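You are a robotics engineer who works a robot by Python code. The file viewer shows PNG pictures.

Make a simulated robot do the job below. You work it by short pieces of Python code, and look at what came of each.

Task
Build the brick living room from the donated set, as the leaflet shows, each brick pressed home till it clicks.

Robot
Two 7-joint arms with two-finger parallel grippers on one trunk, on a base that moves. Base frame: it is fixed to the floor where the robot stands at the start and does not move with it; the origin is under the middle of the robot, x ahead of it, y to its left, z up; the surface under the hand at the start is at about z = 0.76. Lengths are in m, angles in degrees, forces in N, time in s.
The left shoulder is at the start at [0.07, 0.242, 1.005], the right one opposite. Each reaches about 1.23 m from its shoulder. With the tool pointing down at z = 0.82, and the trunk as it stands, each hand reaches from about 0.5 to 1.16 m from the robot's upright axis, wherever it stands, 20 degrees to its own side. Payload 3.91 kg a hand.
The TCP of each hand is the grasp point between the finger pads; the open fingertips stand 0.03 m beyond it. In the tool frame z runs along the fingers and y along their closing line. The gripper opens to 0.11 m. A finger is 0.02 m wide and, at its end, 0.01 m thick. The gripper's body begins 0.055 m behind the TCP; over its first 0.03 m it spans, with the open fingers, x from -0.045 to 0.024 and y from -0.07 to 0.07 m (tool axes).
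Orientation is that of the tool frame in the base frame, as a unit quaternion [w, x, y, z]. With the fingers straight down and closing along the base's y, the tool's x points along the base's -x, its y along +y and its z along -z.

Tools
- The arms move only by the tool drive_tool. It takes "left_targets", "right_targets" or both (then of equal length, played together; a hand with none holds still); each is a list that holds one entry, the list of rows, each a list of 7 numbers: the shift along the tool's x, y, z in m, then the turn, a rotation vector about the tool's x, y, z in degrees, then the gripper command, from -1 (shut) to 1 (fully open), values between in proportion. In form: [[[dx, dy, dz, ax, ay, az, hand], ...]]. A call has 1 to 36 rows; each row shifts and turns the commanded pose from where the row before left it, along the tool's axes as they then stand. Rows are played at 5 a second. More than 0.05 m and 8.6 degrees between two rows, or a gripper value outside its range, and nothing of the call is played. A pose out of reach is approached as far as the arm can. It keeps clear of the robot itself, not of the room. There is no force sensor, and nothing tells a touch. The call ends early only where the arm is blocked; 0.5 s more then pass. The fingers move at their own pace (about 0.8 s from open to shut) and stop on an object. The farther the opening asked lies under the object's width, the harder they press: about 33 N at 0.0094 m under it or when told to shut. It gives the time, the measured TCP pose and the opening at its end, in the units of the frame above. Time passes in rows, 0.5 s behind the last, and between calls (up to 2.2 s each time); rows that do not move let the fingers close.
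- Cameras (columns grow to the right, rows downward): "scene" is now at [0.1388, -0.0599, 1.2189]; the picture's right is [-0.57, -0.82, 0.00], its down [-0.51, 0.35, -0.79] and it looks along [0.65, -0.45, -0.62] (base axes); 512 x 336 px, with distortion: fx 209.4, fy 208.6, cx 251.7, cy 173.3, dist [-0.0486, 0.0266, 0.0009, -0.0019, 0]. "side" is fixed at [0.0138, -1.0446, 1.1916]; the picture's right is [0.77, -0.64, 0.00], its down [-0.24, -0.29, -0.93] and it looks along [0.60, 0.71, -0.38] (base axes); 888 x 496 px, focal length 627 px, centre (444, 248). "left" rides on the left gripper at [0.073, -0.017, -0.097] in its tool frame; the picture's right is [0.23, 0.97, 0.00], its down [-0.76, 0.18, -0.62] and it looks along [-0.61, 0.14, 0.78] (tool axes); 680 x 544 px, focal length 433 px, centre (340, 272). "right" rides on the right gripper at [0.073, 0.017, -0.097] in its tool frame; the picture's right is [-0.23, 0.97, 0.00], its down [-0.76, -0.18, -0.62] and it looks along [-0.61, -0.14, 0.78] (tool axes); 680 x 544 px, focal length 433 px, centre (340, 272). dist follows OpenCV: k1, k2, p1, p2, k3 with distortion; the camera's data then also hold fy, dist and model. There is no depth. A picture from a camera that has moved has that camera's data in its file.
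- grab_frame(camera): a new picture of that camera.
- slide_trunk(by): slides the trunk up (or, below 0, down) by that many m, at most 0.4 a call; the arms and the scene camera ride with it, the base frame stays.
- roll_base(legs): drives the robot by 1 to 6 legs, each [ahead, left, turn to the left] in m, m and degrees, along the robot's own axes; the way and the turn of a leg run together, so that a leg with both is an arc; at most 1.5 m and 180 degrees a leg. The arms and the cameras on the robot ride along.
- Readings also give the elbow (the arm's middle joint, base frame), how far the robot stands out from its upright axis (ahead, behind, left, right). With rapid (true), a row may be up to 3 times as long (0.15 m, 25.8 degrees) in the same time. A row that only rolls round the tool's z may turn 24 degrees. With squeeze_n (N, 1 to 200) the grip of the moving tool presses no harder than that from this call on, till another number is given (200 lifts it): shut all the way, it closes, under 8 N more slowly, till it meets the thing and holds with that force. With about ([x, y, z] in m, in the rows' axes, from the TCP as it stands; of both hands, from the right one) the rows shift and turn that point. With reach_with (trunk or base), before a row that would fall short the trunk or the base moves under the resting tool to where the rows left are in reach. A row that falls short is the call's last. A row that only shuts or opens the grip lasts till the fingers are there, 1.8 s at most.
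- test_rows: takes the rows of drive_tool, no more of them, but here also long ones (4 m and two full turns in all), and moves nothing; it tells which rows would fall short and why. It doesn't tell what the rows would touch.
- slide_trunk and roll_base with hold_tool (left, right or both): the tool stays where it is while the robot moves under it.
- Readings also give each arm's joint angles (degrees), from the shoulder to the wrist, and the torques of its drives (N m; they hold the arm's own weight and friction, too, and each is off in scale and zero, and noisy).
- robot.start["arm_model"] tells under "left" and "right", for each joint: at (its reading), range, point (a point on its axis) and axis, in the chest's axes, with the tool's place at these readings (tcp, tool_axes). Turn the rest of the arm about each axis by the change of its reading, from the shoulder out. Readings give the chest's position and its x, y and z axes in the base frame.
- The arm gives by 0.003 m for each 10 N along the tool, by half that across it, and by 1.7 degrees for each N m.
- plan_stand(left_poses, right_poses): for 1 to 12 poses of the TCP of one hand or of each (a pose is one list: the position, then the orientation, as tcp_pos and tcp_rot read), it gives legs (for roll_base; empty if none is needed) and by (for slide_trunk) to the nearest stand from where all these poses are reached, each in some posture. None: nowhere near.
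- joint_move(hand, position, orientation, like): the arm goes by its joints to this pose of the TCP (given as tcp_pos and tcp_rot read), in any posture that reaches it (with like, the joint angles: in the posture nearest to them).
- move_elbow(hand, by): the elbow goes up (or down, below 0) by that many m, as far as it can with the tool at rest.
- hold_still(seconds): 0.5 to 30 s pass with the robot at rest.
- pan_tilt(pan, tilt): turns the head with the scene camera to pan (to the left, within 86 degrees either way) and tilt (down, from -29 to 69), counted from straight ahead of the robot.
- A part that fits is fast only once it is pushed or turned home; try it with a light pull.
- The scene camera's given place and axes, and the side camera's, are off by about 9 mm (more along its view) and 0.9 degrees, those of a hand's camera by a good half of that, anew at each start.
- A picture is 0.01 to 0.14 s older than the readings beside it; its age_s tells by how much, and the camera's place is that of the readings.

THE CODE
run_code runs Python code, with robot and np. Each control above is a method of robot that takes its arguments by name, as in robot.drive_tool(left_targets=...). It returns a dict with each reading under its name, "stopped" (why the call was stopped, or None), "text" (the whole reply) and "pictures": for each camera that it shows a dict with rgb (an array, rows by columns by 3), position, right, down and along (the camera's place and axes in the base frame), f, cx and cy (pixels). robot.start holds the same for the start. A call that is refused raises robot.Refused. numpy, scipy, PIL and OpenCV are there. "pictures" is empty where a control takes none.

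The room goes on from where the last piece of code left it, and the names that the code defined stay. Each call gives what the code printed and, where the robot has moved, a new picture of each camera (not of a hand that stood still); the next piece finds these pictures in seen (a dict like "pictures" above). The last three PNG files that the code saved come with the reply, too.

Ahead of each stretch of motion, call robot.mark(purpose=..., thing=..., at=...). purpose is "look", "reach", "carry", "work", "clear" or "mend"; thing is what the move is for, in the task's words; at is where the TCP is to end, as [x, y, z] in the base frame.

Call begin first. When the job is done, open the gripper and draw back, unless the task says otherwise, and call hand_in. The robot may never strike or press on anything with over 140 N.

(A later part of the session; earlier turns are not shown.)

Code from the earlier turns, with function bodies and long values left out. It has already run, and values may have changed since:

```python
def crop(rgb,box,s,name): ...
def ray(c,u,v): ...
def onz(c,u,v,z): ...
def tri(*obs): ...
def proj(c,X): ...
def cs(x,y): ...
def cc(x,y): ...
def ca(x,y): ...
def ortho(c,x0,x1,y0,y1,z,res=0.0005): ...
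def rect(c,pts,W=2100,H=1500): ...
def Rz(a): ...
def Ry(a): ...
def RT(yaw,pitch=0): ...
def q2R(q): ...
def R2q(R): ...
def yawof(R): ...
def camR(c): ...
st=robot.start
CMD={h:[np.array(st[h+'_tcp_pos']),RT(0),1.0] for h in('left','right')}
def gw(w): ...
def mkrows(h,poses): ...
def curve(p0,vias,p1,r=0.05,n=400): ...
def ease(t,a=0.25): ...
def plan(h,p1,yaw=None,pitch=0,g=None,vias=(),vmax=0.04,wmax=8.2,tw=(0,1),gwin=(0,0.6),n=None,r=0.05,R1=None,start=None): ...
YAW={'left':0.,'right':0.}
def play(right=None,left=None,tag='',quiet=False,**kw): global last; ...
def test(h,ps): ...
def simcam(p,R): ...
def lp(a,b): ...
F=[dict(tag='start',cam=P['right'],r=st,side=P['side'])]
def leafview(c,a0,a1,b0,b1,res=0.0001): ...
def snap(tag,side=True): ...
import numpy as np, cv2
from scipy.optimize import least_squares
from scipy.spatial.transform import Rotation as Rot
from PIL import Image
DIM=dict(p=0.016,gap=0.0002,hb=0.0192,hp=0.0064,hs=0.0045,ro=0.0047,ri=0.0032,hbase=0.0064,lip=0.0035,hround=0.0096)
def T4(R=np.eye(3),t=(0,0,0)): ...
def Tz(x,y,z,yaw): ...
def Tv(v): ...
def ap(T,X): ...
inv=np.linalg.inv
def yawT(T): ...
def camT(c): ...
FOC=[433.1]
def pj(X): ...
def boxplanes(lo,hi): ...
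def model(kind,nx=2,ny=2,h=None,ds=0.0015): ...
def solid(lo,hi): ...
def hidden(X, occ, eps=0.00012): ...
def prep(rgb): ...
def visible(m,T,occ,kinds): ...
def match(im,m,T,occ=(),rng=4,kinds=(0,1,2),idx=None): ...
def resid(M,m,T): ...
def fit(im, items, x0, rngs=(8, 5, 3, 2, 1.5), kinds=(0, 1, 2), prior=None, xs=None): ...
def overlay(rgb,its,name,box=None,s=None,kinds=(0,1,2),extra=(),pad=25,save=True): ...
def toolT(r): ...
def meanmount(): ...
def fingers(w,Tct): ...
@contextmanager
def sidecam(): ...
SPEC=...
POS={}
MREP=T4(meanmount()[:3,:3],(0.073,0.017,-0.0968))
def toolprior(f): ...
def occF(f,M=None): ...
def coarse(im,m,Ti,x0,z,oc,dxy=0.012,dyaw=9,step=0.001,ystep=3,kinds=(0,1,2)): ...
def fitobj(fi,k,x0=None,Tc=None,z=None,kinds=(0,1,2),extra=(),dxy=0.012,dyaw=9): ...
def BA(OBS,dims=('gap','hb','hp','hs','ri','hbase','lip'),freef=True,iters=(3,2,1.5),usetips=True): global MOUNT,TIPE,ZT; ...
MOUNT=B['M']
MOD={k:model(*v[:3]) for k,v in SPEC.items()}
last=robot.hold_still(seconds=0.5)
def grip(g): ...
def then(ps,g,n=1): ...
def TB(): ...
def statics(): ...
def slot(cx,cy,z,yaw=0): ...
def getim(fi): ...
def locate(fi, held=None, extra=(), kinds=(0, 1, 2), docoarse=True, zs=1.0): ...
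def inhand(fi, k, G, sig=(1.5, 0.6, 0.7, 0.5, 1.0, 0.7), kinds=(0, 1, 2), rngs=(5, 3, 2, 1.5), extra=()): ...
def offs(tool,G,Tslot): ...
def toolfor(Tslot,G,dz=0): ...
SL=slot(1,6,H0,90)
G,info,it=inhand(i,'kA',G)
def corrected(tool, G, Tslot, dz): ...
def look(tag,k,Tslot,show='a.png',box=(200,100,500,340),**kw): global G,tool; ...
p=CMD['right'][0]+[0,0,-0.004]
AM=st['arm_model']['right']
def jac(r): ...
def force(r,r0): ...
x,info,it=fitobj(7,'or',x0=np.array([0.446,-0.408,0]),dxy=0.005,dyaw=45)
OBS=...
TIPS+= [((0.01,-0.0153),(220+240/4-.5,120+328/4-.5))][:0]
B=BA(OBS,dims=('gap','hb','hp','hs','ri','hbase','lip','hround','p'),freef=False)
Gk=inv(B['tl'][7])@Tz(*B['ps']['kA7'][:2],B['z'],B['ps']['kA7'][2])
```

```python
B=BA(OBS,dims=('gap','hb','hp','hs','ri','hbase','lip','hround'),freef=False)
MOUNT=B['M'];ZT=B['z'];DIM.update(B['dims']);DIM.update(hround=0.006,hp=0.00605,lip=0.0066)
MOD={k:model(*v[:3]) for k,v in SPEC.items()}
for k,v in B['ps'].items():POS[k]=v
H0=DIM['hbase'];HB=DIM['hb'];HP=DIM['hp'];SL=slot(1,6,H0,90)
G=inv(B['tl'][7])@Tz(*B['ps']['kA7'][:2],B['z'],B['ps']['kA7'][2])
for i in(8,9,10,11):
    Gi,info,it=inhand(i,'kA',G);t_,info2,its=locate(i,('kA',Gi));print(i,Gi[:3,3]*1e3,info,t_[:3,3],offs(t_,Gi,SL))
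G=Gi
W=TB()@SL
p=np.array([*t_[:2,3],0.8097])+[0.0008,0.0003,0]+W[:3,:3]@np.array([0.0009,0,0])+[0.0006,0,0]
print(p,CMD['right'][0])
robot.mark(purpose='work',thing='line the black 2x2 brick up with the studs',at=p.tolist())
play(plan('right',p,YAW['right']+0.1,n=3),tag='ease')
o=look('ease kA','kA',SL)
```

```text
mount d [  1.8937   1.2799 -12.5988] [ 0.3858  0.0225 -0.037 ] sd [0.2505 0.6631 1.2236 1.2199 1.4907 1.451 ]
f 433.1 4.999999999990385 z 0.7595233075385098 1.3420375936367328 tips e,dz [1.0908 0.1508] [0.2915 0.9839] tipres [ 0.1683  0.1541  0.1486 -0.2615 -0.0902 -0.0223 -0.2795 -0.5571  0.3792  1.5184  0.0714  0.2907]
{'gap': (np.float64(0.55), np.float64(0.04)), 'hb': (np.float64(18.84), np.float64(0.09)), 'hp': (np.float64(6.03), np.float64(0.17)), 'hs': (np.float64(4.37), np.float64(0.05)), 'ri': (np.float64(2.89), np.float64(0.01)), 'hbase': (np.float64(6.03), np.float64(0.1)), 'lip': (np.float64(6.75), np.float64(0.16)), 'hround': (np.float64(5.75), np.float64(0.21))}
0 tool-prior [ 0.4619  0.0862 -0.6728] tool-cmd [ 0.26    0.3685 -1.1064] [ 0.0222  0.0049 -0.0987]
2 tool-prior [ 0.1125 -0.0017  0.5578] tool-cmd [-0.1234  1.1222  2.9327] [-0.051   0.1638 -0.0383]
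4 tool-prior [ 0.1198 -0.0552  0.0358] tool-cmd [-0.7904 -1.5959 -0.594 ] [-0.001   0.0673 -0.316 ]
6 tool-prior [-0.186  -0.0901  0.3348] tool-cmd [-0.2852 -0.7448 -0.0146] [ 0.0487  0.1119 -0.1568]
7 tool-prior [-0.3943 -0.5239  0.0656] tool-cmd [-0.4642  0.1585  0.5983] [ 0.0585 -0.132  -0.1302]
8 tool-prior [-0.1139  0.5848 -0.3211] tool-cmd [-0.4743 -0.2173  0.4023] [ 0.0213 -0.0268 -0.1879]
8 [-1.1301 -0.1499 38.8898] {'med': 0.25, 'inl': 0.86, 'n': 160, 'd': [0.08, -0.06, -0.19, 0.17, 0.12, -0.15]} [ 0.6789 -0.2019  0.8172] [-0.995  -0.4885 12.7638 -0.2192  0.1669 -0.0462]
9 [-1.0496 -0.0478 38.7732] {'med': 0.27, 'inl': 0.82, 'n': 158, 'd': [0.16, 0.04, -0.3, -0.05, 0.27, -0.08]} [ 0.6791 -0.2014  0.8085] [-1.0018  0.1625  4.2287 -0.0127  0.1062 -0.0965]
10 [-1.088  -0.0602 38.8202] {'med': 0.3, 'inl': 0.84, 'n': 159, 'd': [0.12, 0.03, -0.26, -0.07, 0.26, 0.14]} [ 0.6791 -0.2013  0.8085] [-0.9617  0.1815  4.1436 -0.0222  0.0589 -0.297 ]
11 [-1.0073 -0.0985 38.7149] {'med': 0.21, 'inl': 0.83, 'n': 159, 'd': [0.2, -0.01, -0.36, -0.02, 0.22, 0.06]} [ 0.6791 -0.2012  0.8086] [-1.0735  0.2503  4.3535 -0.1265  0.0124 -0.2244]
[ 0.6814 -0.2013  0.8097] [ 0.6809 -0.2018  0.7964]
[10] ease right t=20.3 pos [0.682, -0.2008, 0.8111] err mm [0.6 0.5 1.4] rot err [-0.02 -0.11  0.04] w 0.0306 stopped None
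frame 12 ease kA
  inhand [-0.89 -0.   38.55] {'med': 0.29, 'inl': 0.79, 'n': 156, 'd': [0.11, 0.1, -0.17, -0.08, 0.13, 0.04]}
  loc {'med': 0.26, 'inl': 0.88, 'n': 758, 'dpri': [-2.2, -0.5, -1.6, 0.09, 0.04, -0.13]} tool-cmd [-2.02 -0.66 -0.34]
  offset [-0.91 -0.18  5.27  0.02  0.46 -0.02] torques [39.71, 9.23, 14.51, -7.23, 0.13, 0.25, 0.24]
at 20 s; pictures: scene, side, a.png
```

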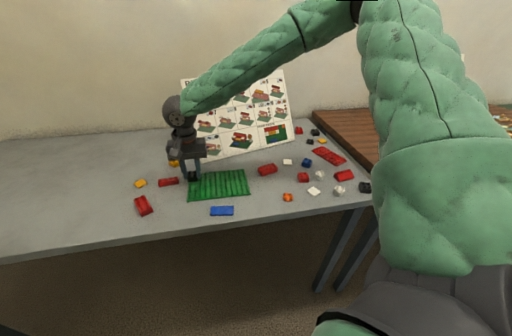

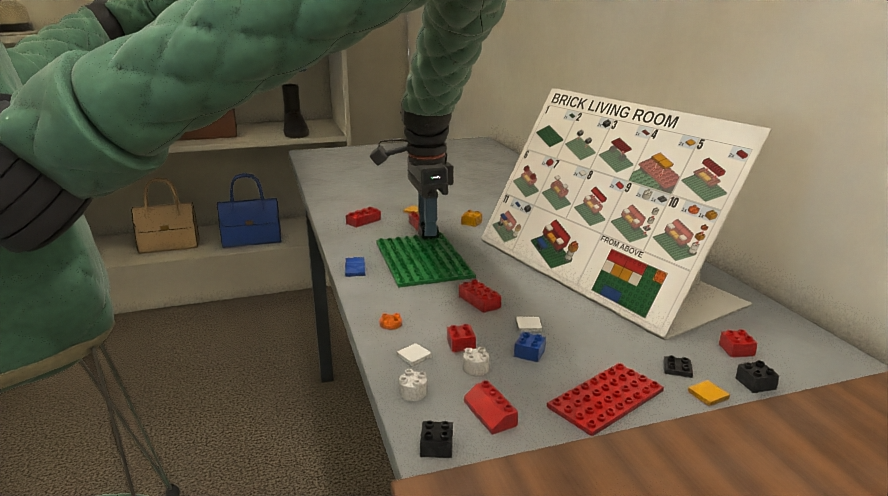

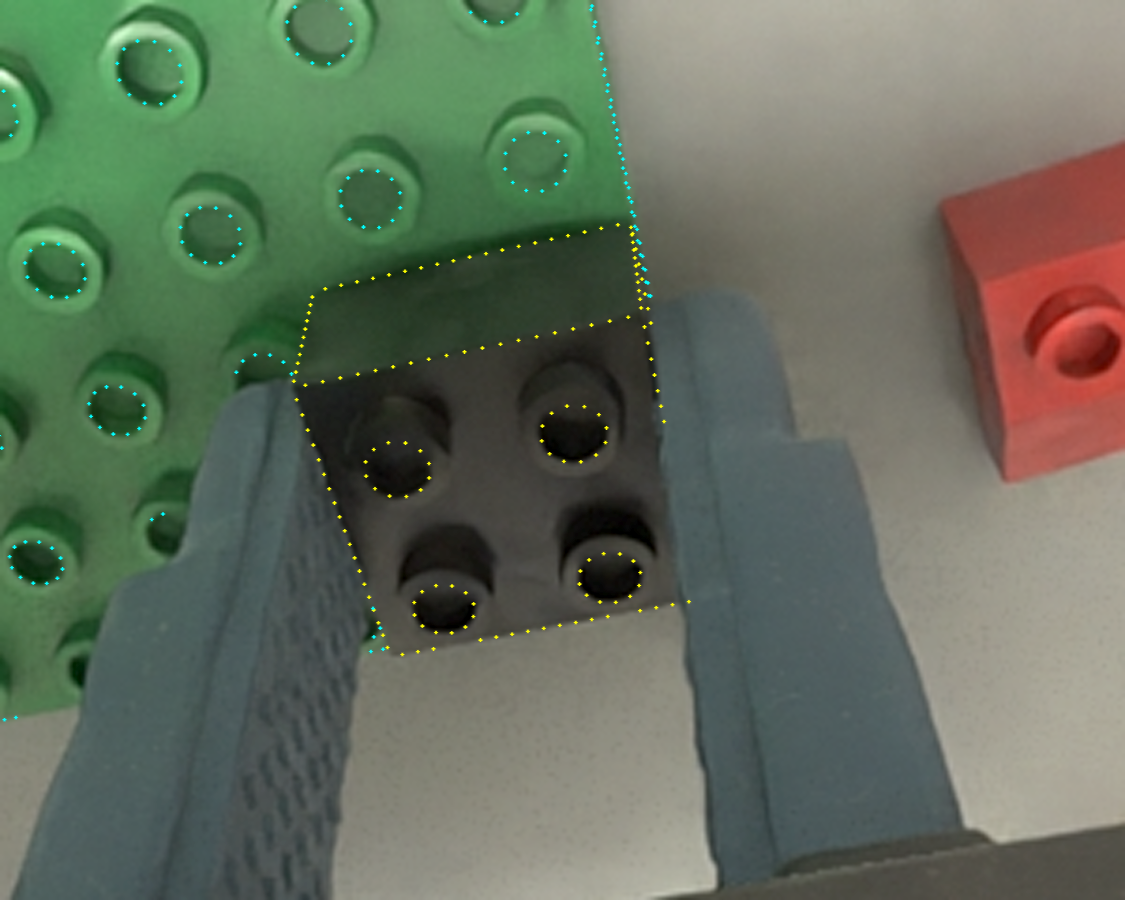

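```python
def rebase(fi,a=0.7):
    # move the baseplate's pose so that the located hand agrees with the readings
    f=F[fi];A=[toolT(f['r']),camT(f['cam'])@inv(MREP)];p=np.mean([T[:3,3] for T in A],0);t=f['tool']
    dy=np.mean([(yawof(T[:3,:3])-yawof(t[:3,:3])+180)%360-180 for T in A])*a;d=(p-t[:3,3])*a;d[2]=0
    M=T4(np.eye(3),t[:3,3]+d)@Tz(0,0,0,dy)@T4(np.eye(3),-t[:3,3]);N=M@TB()
    POS['base']=np.array([N[0,3],N[1,3],yawT(N)]);f['tool']=M@t;return f['tool']
G[:3,3]=[-0.00103,-0.00005,0.03875];G0=G.copy()
tool=rebase(12);print(POS['base'],offs(tool,G,SL))
p,y=corrected(tool,G,SL,0.0051)
print((p-CMD['right'][0])*1e3)
play(plan('right',p,y,n=2),tag='shift')
o=look('shift kA','kA',SL,show=None)
```

```text
[   0.6209   -0.2622 -113.9787] [-0.7786 -0.2254  5.0659  0.0184  0.4576 -0.0162]
[ 0.8029 -0.1107  0.0341]
[11] shift right t=20.9 pos [0.682, -0.2007, 0.8113] err mm [-0.2  0.7  1.6] rot err [ 0.02  0.11 -0.09] w 0.0306 stopped None
frame 13 shift kA
  inhand [-0.89 -0.   38.52] {'med': 0.25, 'inl': 0.84, 'n': 156, 'd': [0.14, 0.05, -0.23, 0.01, -0.17, -0.04]}
  loc {'med': 0.27, 'inl': 0.87, 'n': 770, 'dpri': [-1.0, -0.4, -0.3, -0.0, 0.03, 0.24]} tool-cmd [-1.68 -0.53  0.88]
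  offset [-1.24 -0.7   6.54 -0.08  0.38  0.17] torques [40.01, 9.46, 15.33, -6.9, 0.08, 0.29, 0.2]
at 21 s; pictures: scene, side
```

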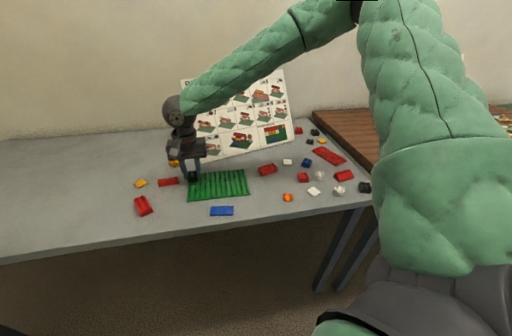

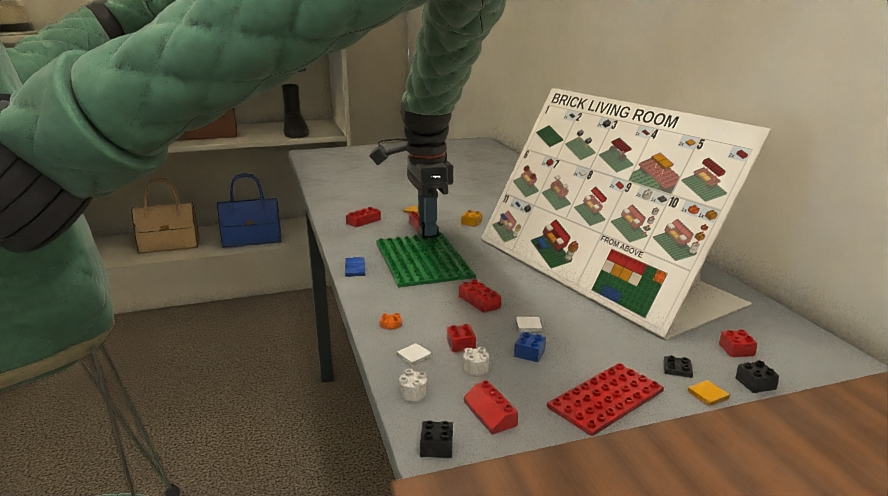

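```python
def measure(fi,k,Gk,Tslot):
    t,info,its=locate(fi,(k,Gk));return t,offs(t,Gk,Tslot),info
for j in range(3):
    i=snap('rest',side=False);t,o,info=measure(i,'kA',G0,SL)
    x,inf2,it=fitobj(i,'sL',dxy=0.003,dyaw=0)
    print(np.round(o,2),F[i]['cam']['position'],F[i]['cam']['age_s'],'slope',x)
    if j<2:last=robot.hold_still(seconds=0.5);print(last['clock'],last['right_tcp_pos'])
for i in(12,13):
    t,o,info=measure(i,'kA',G0,SL);x,inf2,it=fitobj(i,'sL',dxy=0.003,dyaw=0);print(i,np.round(o,2),F[i]['cam']['position'],F[i]['cam']['age_s'],x)
```

```text
frame 14 rest
[-1.11 -0.73  6.33 -0.07  0.54  0.13] [ 0.6213 -0.1569  0.9081] 0.083 slope [ 0.7201 -0.1319 72.1683]
21.4 [0.6824, -0.2008, 0.8111]
frame 15 rest
[-0.95 -0.75  6.4  -0.09  0.55  0.13] [ 0.6217 -0.1571  0.9079] 0.092 slope [ 0.72   -0.132  72.1265]
21.9 [0.6825, -0.201, 0.8109]
frame 16 rest
[-0.39 -1.12  5.81 -0.17  0.47  0.16] [ 0.6218 -0.1572  0.9078] 0.1 slope [ 0.7196 -0.1324 72.1901]
12 [-0.78 -0.23  5.07  0.02  0.45 -0.02] [ 0.6213 -0.1568  0.9081] 0.102 [ 0.72   -0.132  72.1943]
13 [-1.1  -0.74  6.31 -0.08  0.55  0.13] [ 0.6213 -0.1569  0.9081] 0.083 [ 0.7201 -0.132  72.1687]
at 22 s; pictures: scene, side
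```

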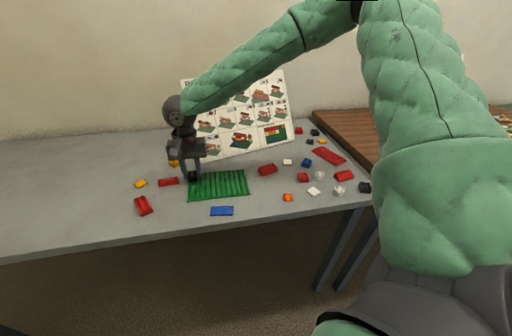

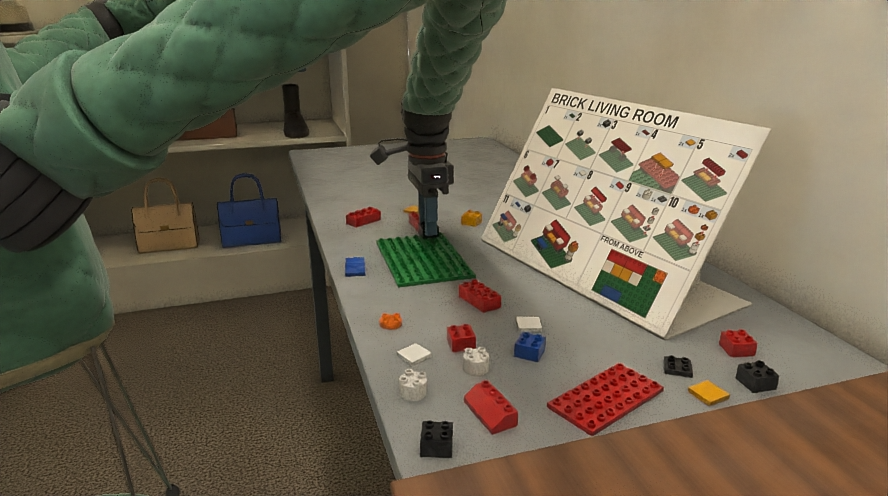

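```python
def shift(a,b,box):
    x0,y0,x1,y1=box;A=cv2.cvtColor(getim(a),cv2.COLOR_RGB2GRAY)[y0:y1,x0:x1];Bb=cv2.cvtColor(getim(b),cv2.COLOR_RGB2GRAY)[y0:y1,x0:x1]
    hp=lambda I:cv2.GaussianBlur(I,(0,0),1)-cv2.GaussianBlur(I,(0,0),5)
    M=np.eye(2,3,dtype=np.float32);cc,M=cv2.findTransformECC(hp(A),hp(Bb),M,cv2.MOTION_TRANSLATION,(3,100,1e-6),None,1);return np.round(M[:,2],2)
for a in range(9,16):
    print(a,a+1,[shift(a,a+1,b).tolist() for b in[(20,10,180,150),(190,20,370,160),(20,170,200,290),(440,90,675,240),(285,180,375,275)]],F[a+1]['r']['clock'])
t,info,its=locate(16,('kA',G0));print(info)
overlay(F[16]['cam']['rgb'],its+[(MOD['kA'],inv(MOUNT)@G0,occF(F[16]))],'a.png',box=(0,0,420,340),s=3.5)
```

```text
9 10 [[-0.23999999463558197, 0.07999999821186066], [-0.09000000357627869, 0.09000000357627869], [-0.1599999964237213, -0.05000000074505806], [-0.029999999329447746, 0.25], [-0.029999999329447746, 0.07000000029802322]] 18.1
10 11 [[0.019999999552965164, -0.009999999776482582], [-0.15000000596046448, 0.05000000074505806], [0.07999999821186066, -0.07999999821186066], [-1.309999942779541, -0.7599999904632568], [-0.10999999940395355, 0.0]] 19.2
Traceback (most recent call last):
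  File "code27", line 7, in <module>
    print(a,a+1,[shift(a,a+1,b).tolist() for b in[(20,10,180,150),(190,20,370,160),(20,170,200,290),(440,90,675,240),(285,180,375,275)]],F[a+1]['r']['clock'])
                 ~~~~~^^^^^^^^^
  File "code27", line 5, in shift
    M=np.eye(2,3,dtype=np.float32);cc,M=cv2.findTransformECC(hp(A),hp(Bb),M,cv2.MOTION_TRANSLATION,(3,100,1e-6),None,1);return np.round(M[:,2],2)
                                        ~~~~~~~~~~~~~~~~~~~~^^^^^^^^^^^^^^^^^^^^^^^^^^^^^^^^^^^^^^^^^^^^^^^^^^^^^^^^^^^
cv2.error: OpenCV(4.12.0) /io/opencv/modules/video/src/ecc.cpp:589: error: (-7:Iterations do not converge) The algorithm stopped before its convergence. The correlation is going to be minimized. Images may be uncorrelated or non-overlapped in function 'findTransformECC'
at 22 s; pictures: none, as the robot has not moved
```

```python
def shift(a,b,box):
    x0,y0,x1,y1=box;hp=lambda I:cv2.GaussianBlur(I,(0,0),1)-cv2.GaussianBlur(I,(0,0),5)
    A=hp(cv2.cvtColor(getim(a),cv2.COLOR_RGB2GRAY))[y0:y1,x0:x1];Bb=hp(cv2.cvtColor(getim(b),cv2.COLOR_RGB2GRAY))[y0:y1,x0:x1]
    r=cv2.matchTemplate(Bb,A[8:-8,8:-8].copy(),cv2.TM_CCOEFF_NORMED);j,i=np.unravel_index(r.argmax(),r.shape);j=min(max(j,1),15);i=min(max(i,1),15)
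    sp=lambda a,b,c:0.5*(a-c)/(a-2*b+c)
    return [round(float(i-8+sp(*r[j,i-1:i+2])),2),round(float(j-8+sp(*r[j-1:j+2,i])),2)]
for a in range(9,16):
    print(a,a+1,[shift(a,a+1,b) for b in[(20,10,180,150),(190,20,370,160),(20,170,200,290),(440,90,675,240),(285,180,375,275)]],F[a+1]['r']['clock'])
t,info,its=locate(16,('kA',G0));print(info)
overlay(F[16]['cam']['rgb'],its+[(MOD['kA'],inv(MOUNT)@G0,occF(F[16]))],'a.png',box=(0,0,420,340),s=3.5);
```

```text
9 10 [[-0.24, 0.13], [-0.07, 0.1], [-0.11, 0.01], [0.07, 0.23], [-0.03, 0.09]] 18.1
10 11 [[0.02, -0.01], [-0.14, 0.08], [0.07, -0.09], [-1.2, -0.86], [-0.07, -0.02]] 19.2
11 12 [[2.59, -3.01], [2.21, -2.4], [1.13, -2.42], [-2.61, -3.71], [0.02, 0.01]] 20.3
12 13 [[4.11, -1.12], [2.78, -0.65], [2.72, -1.91], [0.03, 0.05], [0.1, 0.06]] 20.9
13 14 [[-0.02, 0.01], [-0.01, 0.01], [0.04, -0.02], [0.01, -0.02], [-0.04, 0.0]] 20.9
14 15 [[-0.19, -0.52], [-0.06, -0.49], [0.02, -0.38], [-0.01, -0.54], [0.01, -0.16]] 21.4
15 16 [[-0.5, -1.48], [-0.1, -1.42], [-0.51, -0.95], [0.55, -1.26], [0.02, 0.06]] 21.9
{'med': 0.29, 'inl': 0.85, 'n': 766, 'dpri': [-0.9, -0.7, -0.5, -0.12, -0.0, 0.27]}
at 22 s; pictures: a.png
```

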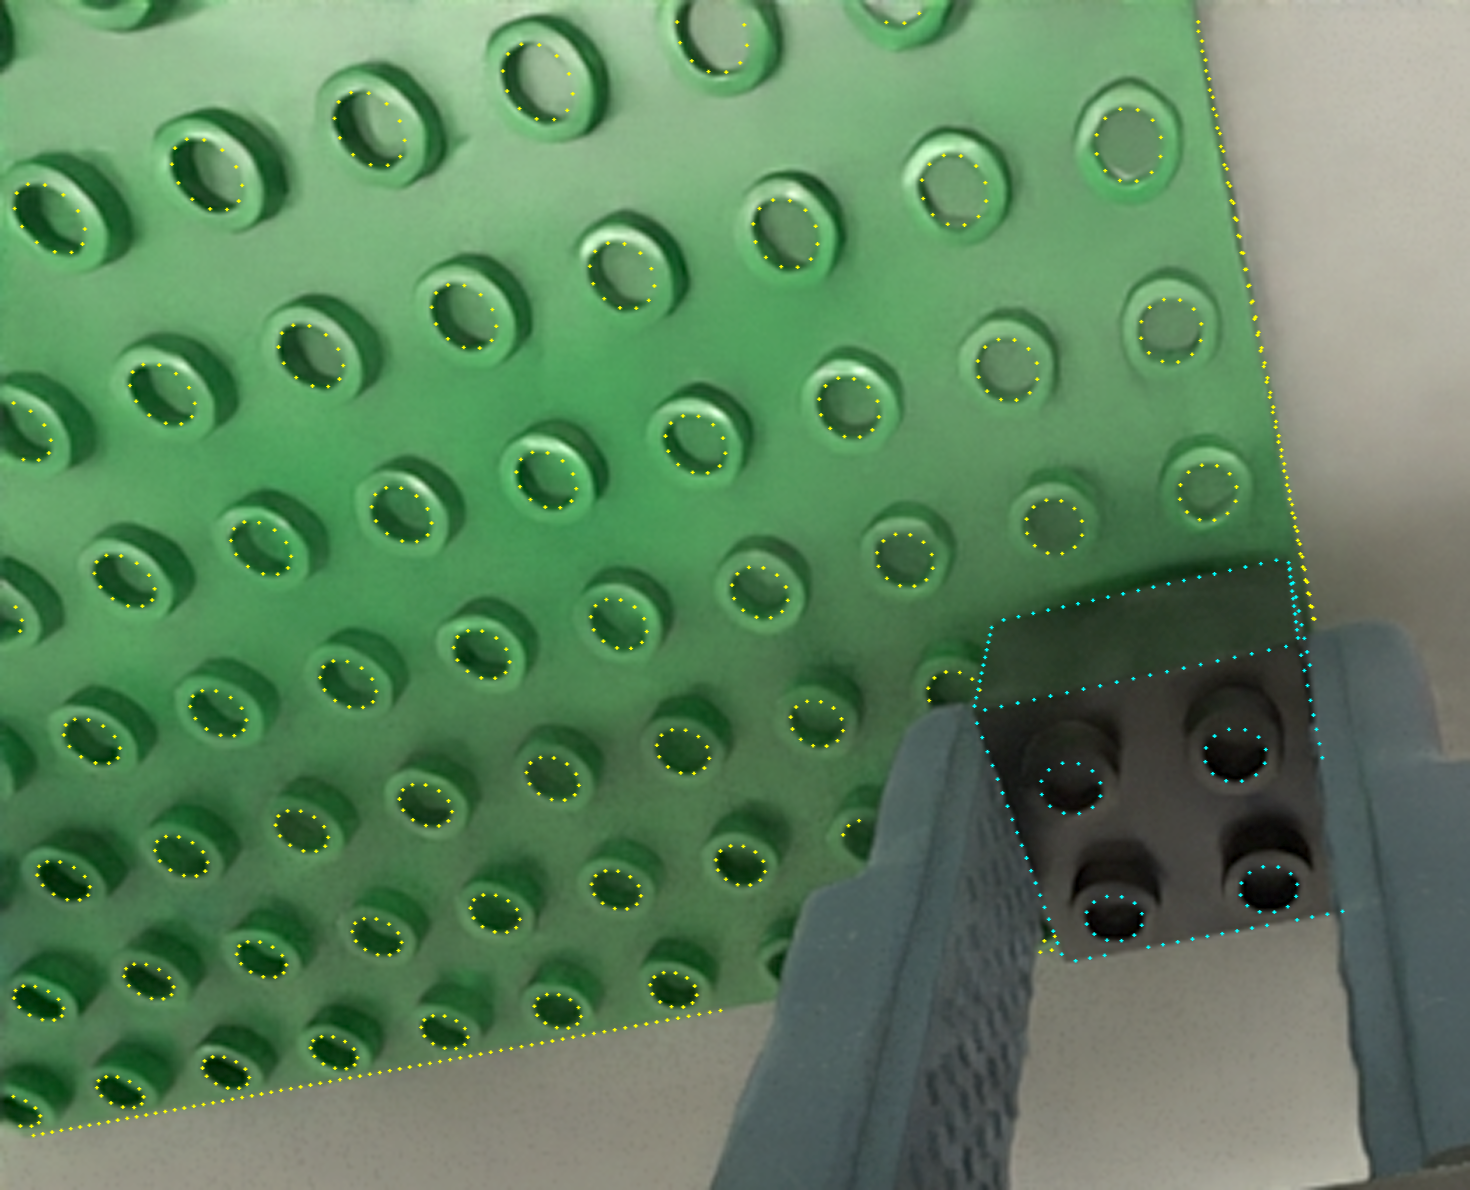

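```python
def free6(fi,k,T0,oc,rngs=(4,2.5,1.5,1.5),kinds=(0,1,2)):
    x,info=fit(getim(fi),lambda v,_:[(MOD[k],T0@Tv(v*1e-3),oc)],np.zeros(6),rngs=rngs,kinds=kinds,xs=[1,1,1,10,10,10]);return T0@Tv(x*1e-3),info
for i in range(8,17):
    oc=occF(F[i])+[(MOD['kA'],inv(MOUNT)@G0)]
    Tb,info=free6(i,'base',inv(F[i]['tool']@MOUNT)@TB() if i>=12 else inv(F[i]['tool']@MOUNT)@Tz(*B['ps']['base'][:2],ZT,B['ps']['base'][2]),oc)
    E=inv(MOUNT@Tb@SL)@G0
    Rm=F[i]['cmd'][1];Wb=T4(Rm,(0,0,0))@MOUNT@Tb
    Tsl,inf2=free6(i,'sL',inv(F[i]['tool']@MOUNT)@Tz(*POS['sL'][:2],ZT,POS['sL'][2]),oc)
    print(i,'brick in slot',np.round(E[:3,3]*1e3,2),np.round(Rot.from_matrix(E[:3,:3]).as_rotvec(degrees=True),2),'plate normal',np.round(np.degrees(Wb[:2,2]),2),info,'slope in tool',np.round((MOUNT@Tsl)[:3,3]*1e3,1),F[i]['r']['right_tcp_pos'])
Image.fromarray(np.hstack([cv2.resize(F[i]['side']['rgb'][200:295,370:480],None,fx=5,fy=5,interpolation=cv2.INTER_CUBIC) for i in(11,12,13)])).save('a.png')
```

```text
8 brick in slot [-1.09 -0.38 12.9 ] [ 0.04  0.43 -0.3 ] plate normal [0.03 0.06] {'med': 0.24, 'inl': 0.89, 'n': 798} slope in tool [-9.  81.3 57.6] [0.6792, -0.2025, 0.8176]
9 brick in slot [-1.01  0.17  4.22] [ 0.    0.24 -0.28] plate normal [ 0.19 -0.05] {'med': 0.27, 'inl': 0.84, 'n': 758} slope in tool [-8.7 80.4 48.8] [0.6788, -0.2011, 0.8087]
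10 brick in slot [-1.01  0.19  4.19] [-0.01  0.15 -0.25] plate normal [ 0.26 -0.1 ] {'med': 0.26, 'inl': 0.84, 'n': 756} slope in tool [-8.8 80.4 48.9] [0.6788, -0.201, 0.8087]
11 brick in slot [-1.06  0.3   4.37] [-0.03  0.13 -0.26] plate normal [ 0.28 -0.12] {'med': 0.25, 'inl': 0.85, 'n': 748} slope in tool [-8.3 79.9 48.8] [0.6798, -0.2005, 0.8085]
12 brick in slot [-0.77 -0.22  5.06] [ 0.02  0.49 -0.02] plate normal [-0.03  0.07] {'med': 0.27, 'inl': 0.88, 'n': 757} slope in tool [-7.1 79.2 49.4] [0.682, -0.2008, 0.8111]
13 brick in slot [-1.1  -0.75  6.26] [-0.1   0.57  0.13] plate normal [-0.15 -0.01] {'med': 0.27, 'inl': 0.87, 'n': 771} slope in tool [-7.9 79.9 50.8] [0.682, -0.2007, 0.8113]
14 brick in slot [-1.11 -0.73  6.3 ] [-0.09  0.57  0.13] plate normal [-0.15  0.  ] {'med': 0.28, 'inl': 0.86, 'n': 770} slope in tool [-7.8 79.8 50.5] [0.682, -0.2007, 0.8113]
15 brick in slot [-0.94 -0.75  6.35] [-0.11  0.59  0.13] plate normal [-0.17 -0.01] {'med': 0.26, 'inl': 0.87, 'n': 771} slope in tool [-7.6 79.7 50.7] [0.6824, -0.2008, 0.8111]
16 brick in slot [-0.37 -1.14  5.69] [-0.23  0.46  0.15] plate normal [-0.11 -0.17] {'med': 0.28, 'inl': 0.85, 'n': 765} slope in tool [-7.2 79.9 50.6] [0.6825, -0.201, 0.8109]
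at 22 s; pictures: a.png
```

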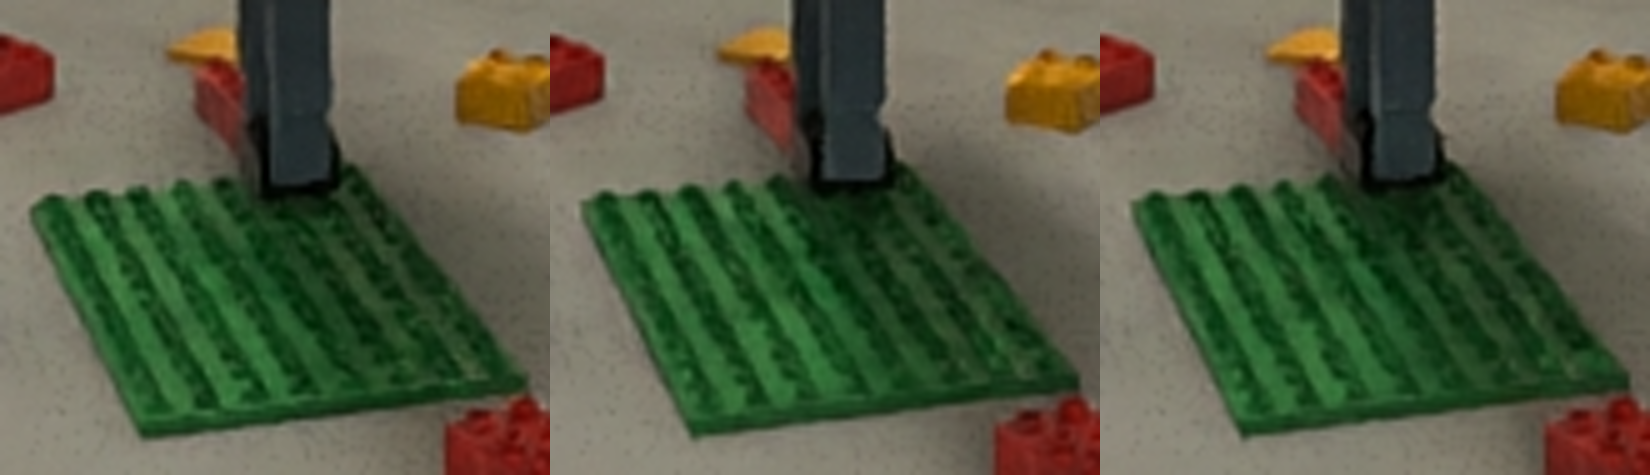

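```python
i=snap('rest',side=False);tool,o,info=measure(i,'kA',G0,SL);print(np.round(o,2),F[i]['cam']['position'])
G=G0.copy()
p,y=corrected(tool,G,SL,0.0055);print((p-CMD['right'][0])*1e3)
robot.mark(purpose='work',thing='press black 2x2 brick home',at=(p-[0,0,0.0055]).tolist())
R=RT(y);ps=[(p+[0,0,dz],R,-1) for dz in(0,0,-0.0005,-0.0012,-0.002,-0.003,-0.004)]
play(ps,tag='seat')
o=look('seat kA','kA',SL,show=None);G=G0.copy();print(force(last,F[8]['r'])[0])
```

```text
frame 17 rest
[-0.45 -0.87  6.22 -0.11  0.56  0.11] [ 0.6218 -0.1572  0.9078]
[ 0.771   0.6165 -0.7217]
[12] seat right t=23.5 pos [0.6805, -0.2004, 0.809] err mm [-2.4  0.3  4. ] rot err [-0.05 -0.22 -0.09] w 0.0306 stopped None
frame 18 seat kA
  inhand [-0.85 -0.05 38.5 ] {'med': 0.25, 'inl': 0.78, 'n': 158, 'd': [0.18, -0.0, -0.25, 0.16, -0.1, -0.07]}
  loc {'med': 0.29, 'inl': 0.84, 'n': 752, 'dpri': [-0.2, -0.4, 0.2, -0.03, 0.02, 0.34]} tool-cmd [-1.88 -0.32  3.61]
  offset [-0.92  0.25  4.57 -0.22  0.18  0.21] torques [33.91, 10.64, 11.9, -4.53, 0.36, 0.85, 0.05]
[-0.2353  2.0026 -9.61  ]
at 24 s; pictures: scene, side
```

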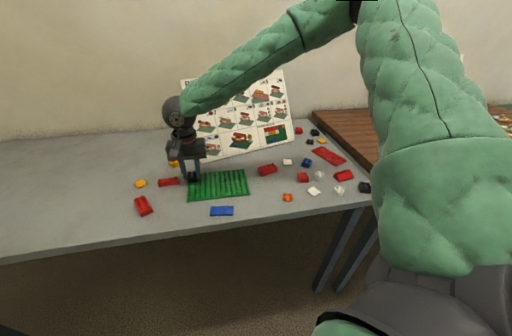

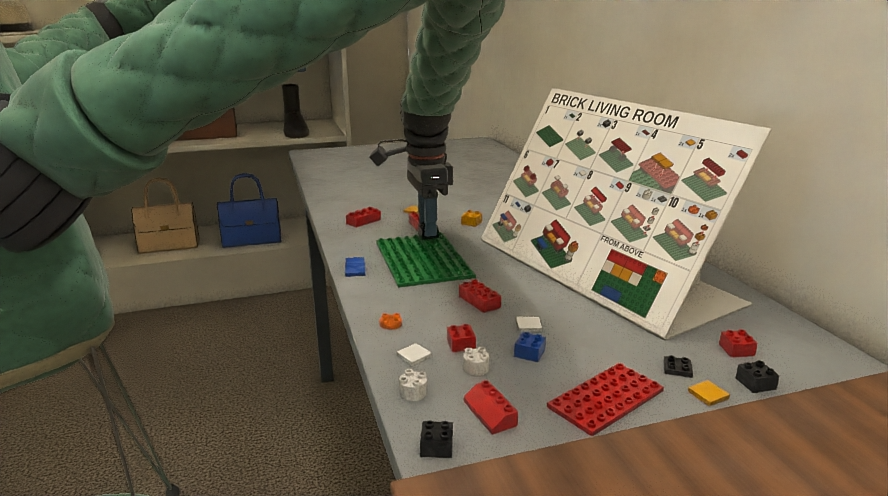

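```python
def fitdims(fis,k,Tinit,dims,ocs,kinds=(0,1,2),share=False,rotsig=None):
    sp=SPEC[k][:3];base=model(*sp);D0=dict(DIM);dP={}
    for d in dims:
        DIM[d]+=1e-6;Pn=model(*sp)['P'];dP[d]=(Pn-base['P'])/1e-6 if len(Pn)==len(base['P']) else 0*base['P'];DIM[d]=D0[d]
    nd=len(dims);x=np.zeros(nd+6*(1 if share else len(fis)))
    def un(x):
        m=dict(base,P=base['P']+sum(dP[d]*v*1e-3 for d,v in zip(dims,x)))
        return m,[Tinit[j]@Tv(x[nd+(0 if share else 6*j):][:6]*1e-3) for j in range(len(fis))]
    for rg in(3,2,1.5,1.5):
        m,Tl=un(x);Ms=[match(getim(fi),m,T,rng=rg,idx=visible(base,T,oc,kinds)) for fi,T,oc in zip(fis,Tl,ocs)]
        def res(x):
            m,Tl=un(x);r=[resid(M,m,T)*M['w'] for M,T in zip(Ms,Tl)]+[x[:nd]/3]
            if rotsig:r.append((x[nd:].reshape(-1,6)[:,3:].ravel()/rotsig/3).repeat(9))
            return np.concatenate(r)
        s=least_squares(res,x,loss='cauchy',f_scale=0.5,x_scale='jac');x=s.x
    sd=np.sqrt(np.diag(np.linalg.pinv(s.jac.T@s.jac)))*0.4
    print(k,{d:(round(D0[d]*1e3+v,2),round(q,2)) for d,v,q in zip(dims,x,sd)},'pose sd',sd[nd:nd+3]);return un(x)
fis=[8,9,10,11,13,14,15,17,18]
m,Tl=fitdims([7]+fis,'kA',[inv(MOUNT)@G0]*10,('gap','hb','hs','ri','ro'),[occF(F[i]) for i in [7]+fis],share=True,rotsig=3,kinds=(0,1,2,3,4));print((MOUNT@Tl[0])[:3,3]*1e3)
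m,Tl=fitdims([7]+fis,'kA',[inv(MOUNT)@G0]*10,('gap','hb','ri'),[occF(F[i]) for i in [7]+fis],share=True,rotsig=3);print((MOUNT@Tl[0])[:3,3]*1e3)
Ti=[fitobj(i,'sL',dxy=0.003,dyaw=0)[2][1] for i in fis]
fitdims(fis,'sL',Ti,('gap','hb','hs','ri','ro'),[occF(F[i]) for i in fis],rotsig=3,kinds=(0,1,2,3,4))
fb=[4,6,7,8,9,18];Ti=[fitobj(i,'base',dxy=0.004,dyaw=0)[2][1] for i in fb]
fitdims(fb,'base',Ti,('gap','hbase','hs','ri','ro'),[occF(F[i])+([(MOD['kA'],inv(MOUNT)@G0)] if i>6 else []) for i in fb],rotsig=5,kinds=(0,1,2,3,4))
crop(F[18]['cam']['rgb'],(260,130,400,290),8,'a.png')
```

```text
kA {'gap': (np.float64(0.64), np.float64(0.04)), 'hb': (np.float64(19.07), np.float64(0.07)), 'hs': (np.float64(4.27), np.float64(0.03)), 'ri': (np.float64(2.9), np.float64(0.01)), 'ro': (np.float64(4.66), np.float64(0.01))} pose sd [0.0894 0.0289 0.1684]
[-0.6999  0.0395 38.4261]
kA {'gap': (np.float64(0.5), np.float64(0.04)), 'hb': (np.float64(19.15), np.float64(0.07)), 'ri': (np.float64(2.89), np.float64(0.01))} pose sd [0.1059 0.0324 0.1982]
[-1.0641 -0.0591 39.0973]
sL {'gap': (np.float64(0.52), np.float64(0.02)), 'hb': (np.float64(18.91), np.float64(0.03)), 'hs': (np.float64(4.25), np.float64(0.02)), 'ri': (np.float64(2.92), np.float64(0.01)), 'ro': (np.float64(4.68), np.float64(0.01))} pose sd [0.0464 0.0668 0.1096]
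base {'gap': (np.float64(0.67), np.float64(0.03)), 'hbase': (np.float64(6.14), np.float64(0.05)), 'hs': (np.float64(4.31), np.float64(0.01)), 'ri': (np.float64(2.95), np.float64(0.0)), 'ro': (np.float64(4.59), np.float64(0.0))} pose sd [0.0525 0.0916 0.1154]
at 24 s; pictures: a.png
```

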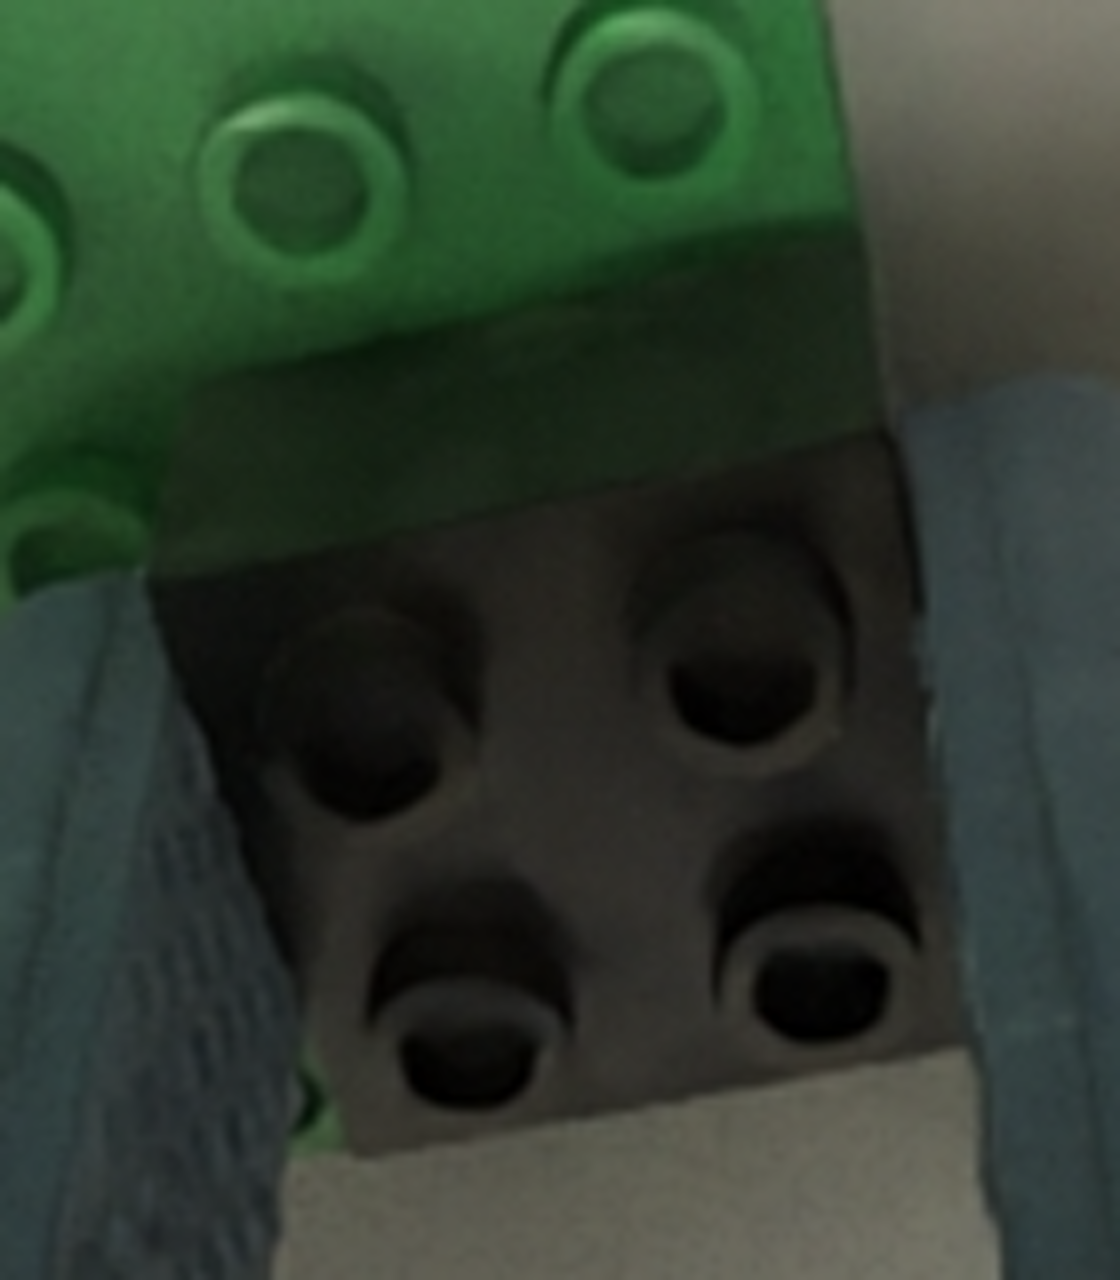

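```python
DIM.update(gap=0.00055,hb=0.01895,hs=0.0043,hbase=0.00612,ro=0.00465,ri=0.0029)
MOD={k:model(*v[:3]) for k,v in SPEC.items()};H0=DIM['hbase'];HB=DIM['hb'];SL=slot(1,6,H0,90)
p0,R,_=CMD['right'];d=(TB()@SL)[:3,:3]@np.array([0.0011,-0.0002,0]);up=lambda z:np.array([0,0,z*1e-3])
ps=[(p0+up(3),R,-1),(p0+up(5.5),R,-1),(p0+up(5.5),R,-1),(p0+d*0.5+up(6),R,-1),(p0+d+up(6),R,-1),(p0+d+up(5.5),R,-1),(p0+d+up(4.5),R,-1),(p0+d+up(3),R,-1),(p0+d+up(1.5),R,-1),(p0+d,R,-1),(p0+d+up(-1),R,-1)]
play(ps,tag='seat')
i=snap('seat kA');tool,o,info=measure(i,'kA',G0,SL);print(np.round(o,2),info,force(last,F[8]['r'])[0])
print(fitobj(i,'sL',dxy=0.003,dyaw=0)[0])
```

```text
[13] seat right t=25.9 pos [0.6843, -0.201, 0.8089] err mm [0.4 0.4 4.9] rot err [0.   0.   0.02] w 0.0306 stopped None
frame 19 seat kA
[ 0.94  0.54  4.35 -0.02  0.48  0.11] {'med': 0.26, 'inl': 0.83, 'n': 727, 'dpri': [-1.3, -0.5, 0.7, 0.02, 0.02, 0.22]} [  0.7849   3.1932 -10.1848]
[ 0.7199 -0.1322 72.1598]
at 26 s; pictures: scene, side
```

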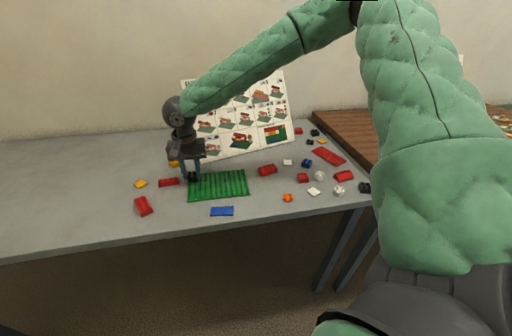

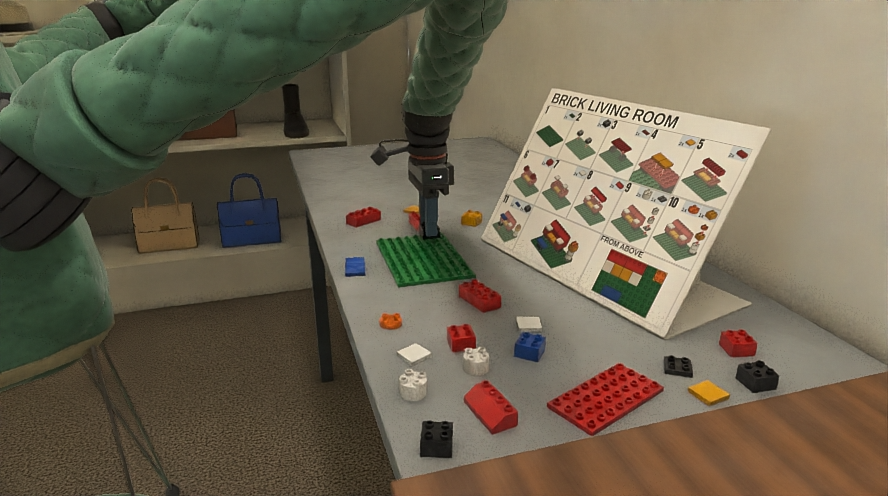

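```python
p0,R,_=CMD['right'];d=(TB()@SL)[:3,:3]@np.array([-0.0021,-0.0012,0])
ps=[(p0+d*s+up(z),R,-1) for s,z in((0.1,1.2),(0.3,2.2),(0.5,2.2),(0.7,2.2),(0.85,2.2),(1,2.2),(1,2.2))]
play(ps,tag='slide')
i=snap('slide kA');tool,o,info=measure(i,'kA',G0,SL);print(np.round(o,2),info,force(last,F[8]['r'])[0])
print(fitobj(i,'sL',dxy=0.003,dyaw=0)[0])
```

```text
[14] slide right t=27.5 pos [0.681, -0.2008, 0.8075] err mm [-0.4  0.8  1.3] rot err [-0.02 -0.11  0.02] w 0.0306 stopped None
frame 20 slide kA
[ 0.31  0.15  3.96 -0.06  0.46 -0.01] {'med': 0.26, 'inl': 0.85, 'n': 752, 'dpri': [0.9, -0.1, 1.3, -0.01, 0.09, 0.13]} [-0.2844 -1.2574 -2.3396]
[ 0.7212 -0.1328 72.0426]
at 28 s; pictures: scene, side
```

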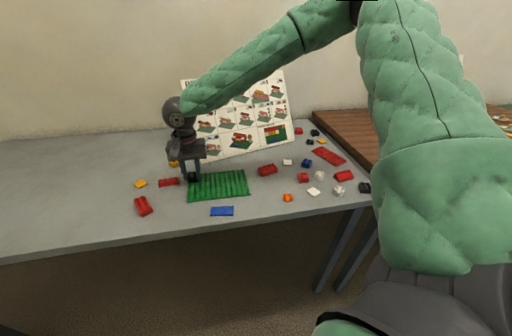

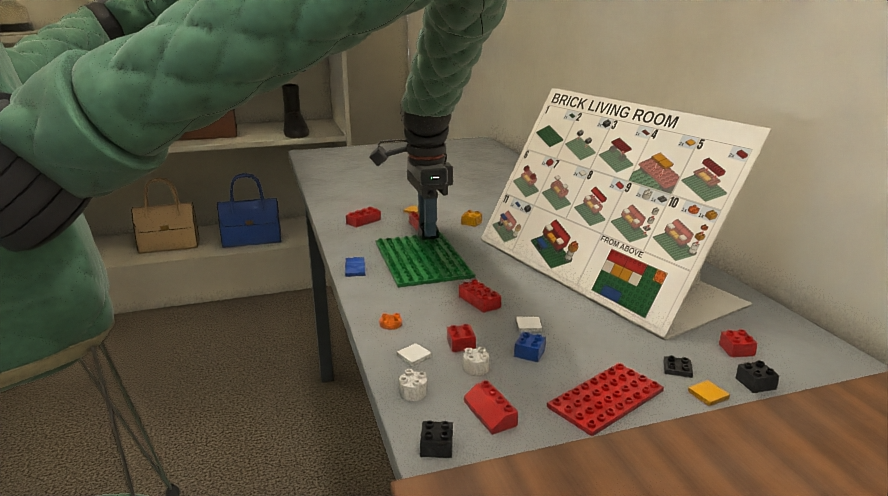

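```python
p0,R,_=CMD['right']
ps=[(p0+up(z),R,-1) for z in(-1.5,-3.5,-5.5,-7.5,-9)]
play(ps,tag='press')
i=snap('press kA');tool,o,info=measure(i,'kA',G0,SL);print(np.round(o,2),info,force(last,F[8]['r'])[0])
print(fitobj(i,'sL',dxy=0.004,dyaw=0)[0]);print(inhand(i,'kA',G0)[1])
```

```text
[15] press right t=28.8 pos [0.682, -0.2003, 0.8051] err mm [0.6 1.3 7.9] rot err [-0.11  0.02  0.02] w 0.0306 stopped None
frame 21 press kA
[ 0.22 -0.02  0.12 -0.1   0.48 -0.09] {'med': 0.25, 'inl': 0.84, 'n': 756, 'dpri': [0.4, -0.9, 1.1, 0.04, 0.02, 0.03]} [  2.6543   0.0339 -15.5972]
[ 0.7214 -0.1329 71.957 ]
{'med': 0.25, 'inl': 0.84, 'n': 159, 'd': [0.2, 0.11, -0.21, -0.12, -0.06, 0.02]}
at 29 s; pictures: scene, right, side
```

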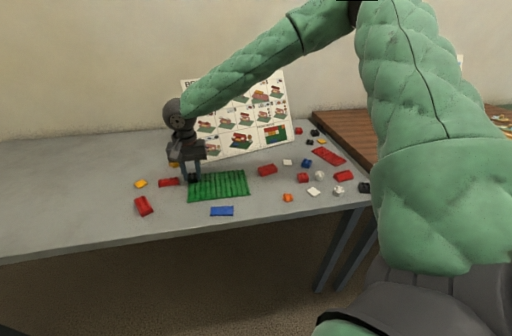

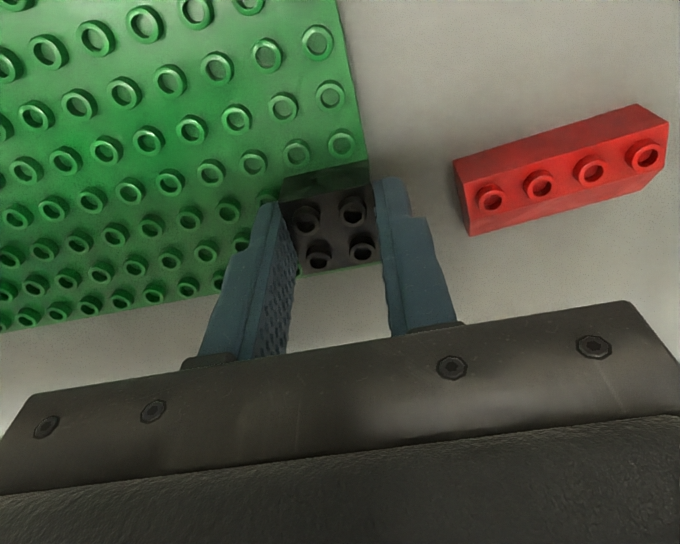

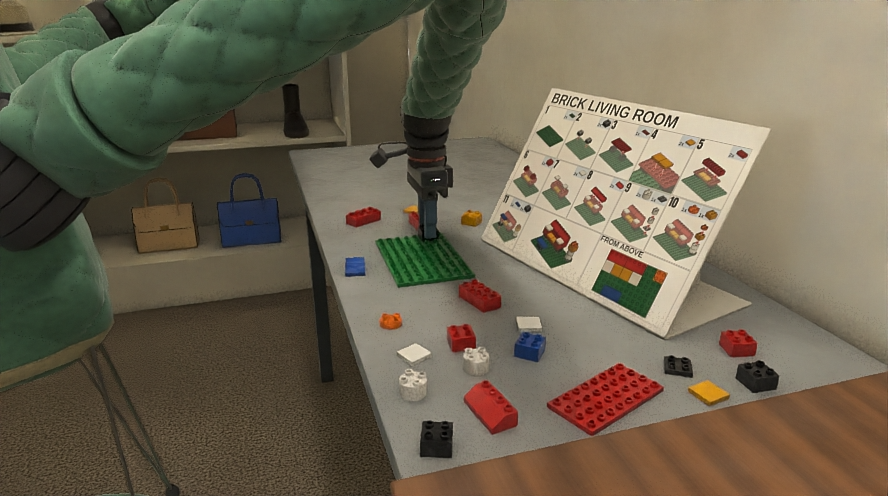

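```python
p0,R,_=CMD['right'];zs=tool[2,3];print(zs,p0)
ps=[(p0+up(z),R,-1) for z in(-3,-4,-4,0,4)]+[(np.array([p0[0],p0[1],zs+z*1e-3]),R,-1) for z in(0,1.5,3)]
robot.mark(purpose='work',thing='black 2x2 brick: light pull to check it holds',at=ps[-1][0].tolist())
play(ps,tag='pull')
i=snap('pull kA');tool,info,its=locate(i,('kA',G0),zs=10);print(np.round(offs(tool,G0,SL),2),info,force(last,F[8]['r'])[0])
print(inhand(i,'kA',G0)[1])
```

```text
0.8045131728094366 [ 0.6814 -0.2016  0.7972]
[16] pull right t=30.8 pos [0.6806, -0.2007, 0.808] err mm [-0.8  0.9  0.5] rot err [-0.02 -0.11  0.02] w 0.0306 stopped None
frame 22 pull kA
[ 0.17  0.03  0.28 -0.07  0.47 -0.07] {'med': 0.23, 'inl': 0.84, 'n': 755, 'dpri': [0.8, -0.5, -2.6, -0.05, 0.1, 0.04]} [ 0.1739  0.3015 -0.1964]
{'med': 0.21, 'inl': 0.87, 'n': 160, 'd': [0.11, 0.04, -0.16, 0.01, -0.17, -0.11]}
at 31 s; pictures: scene, side
```

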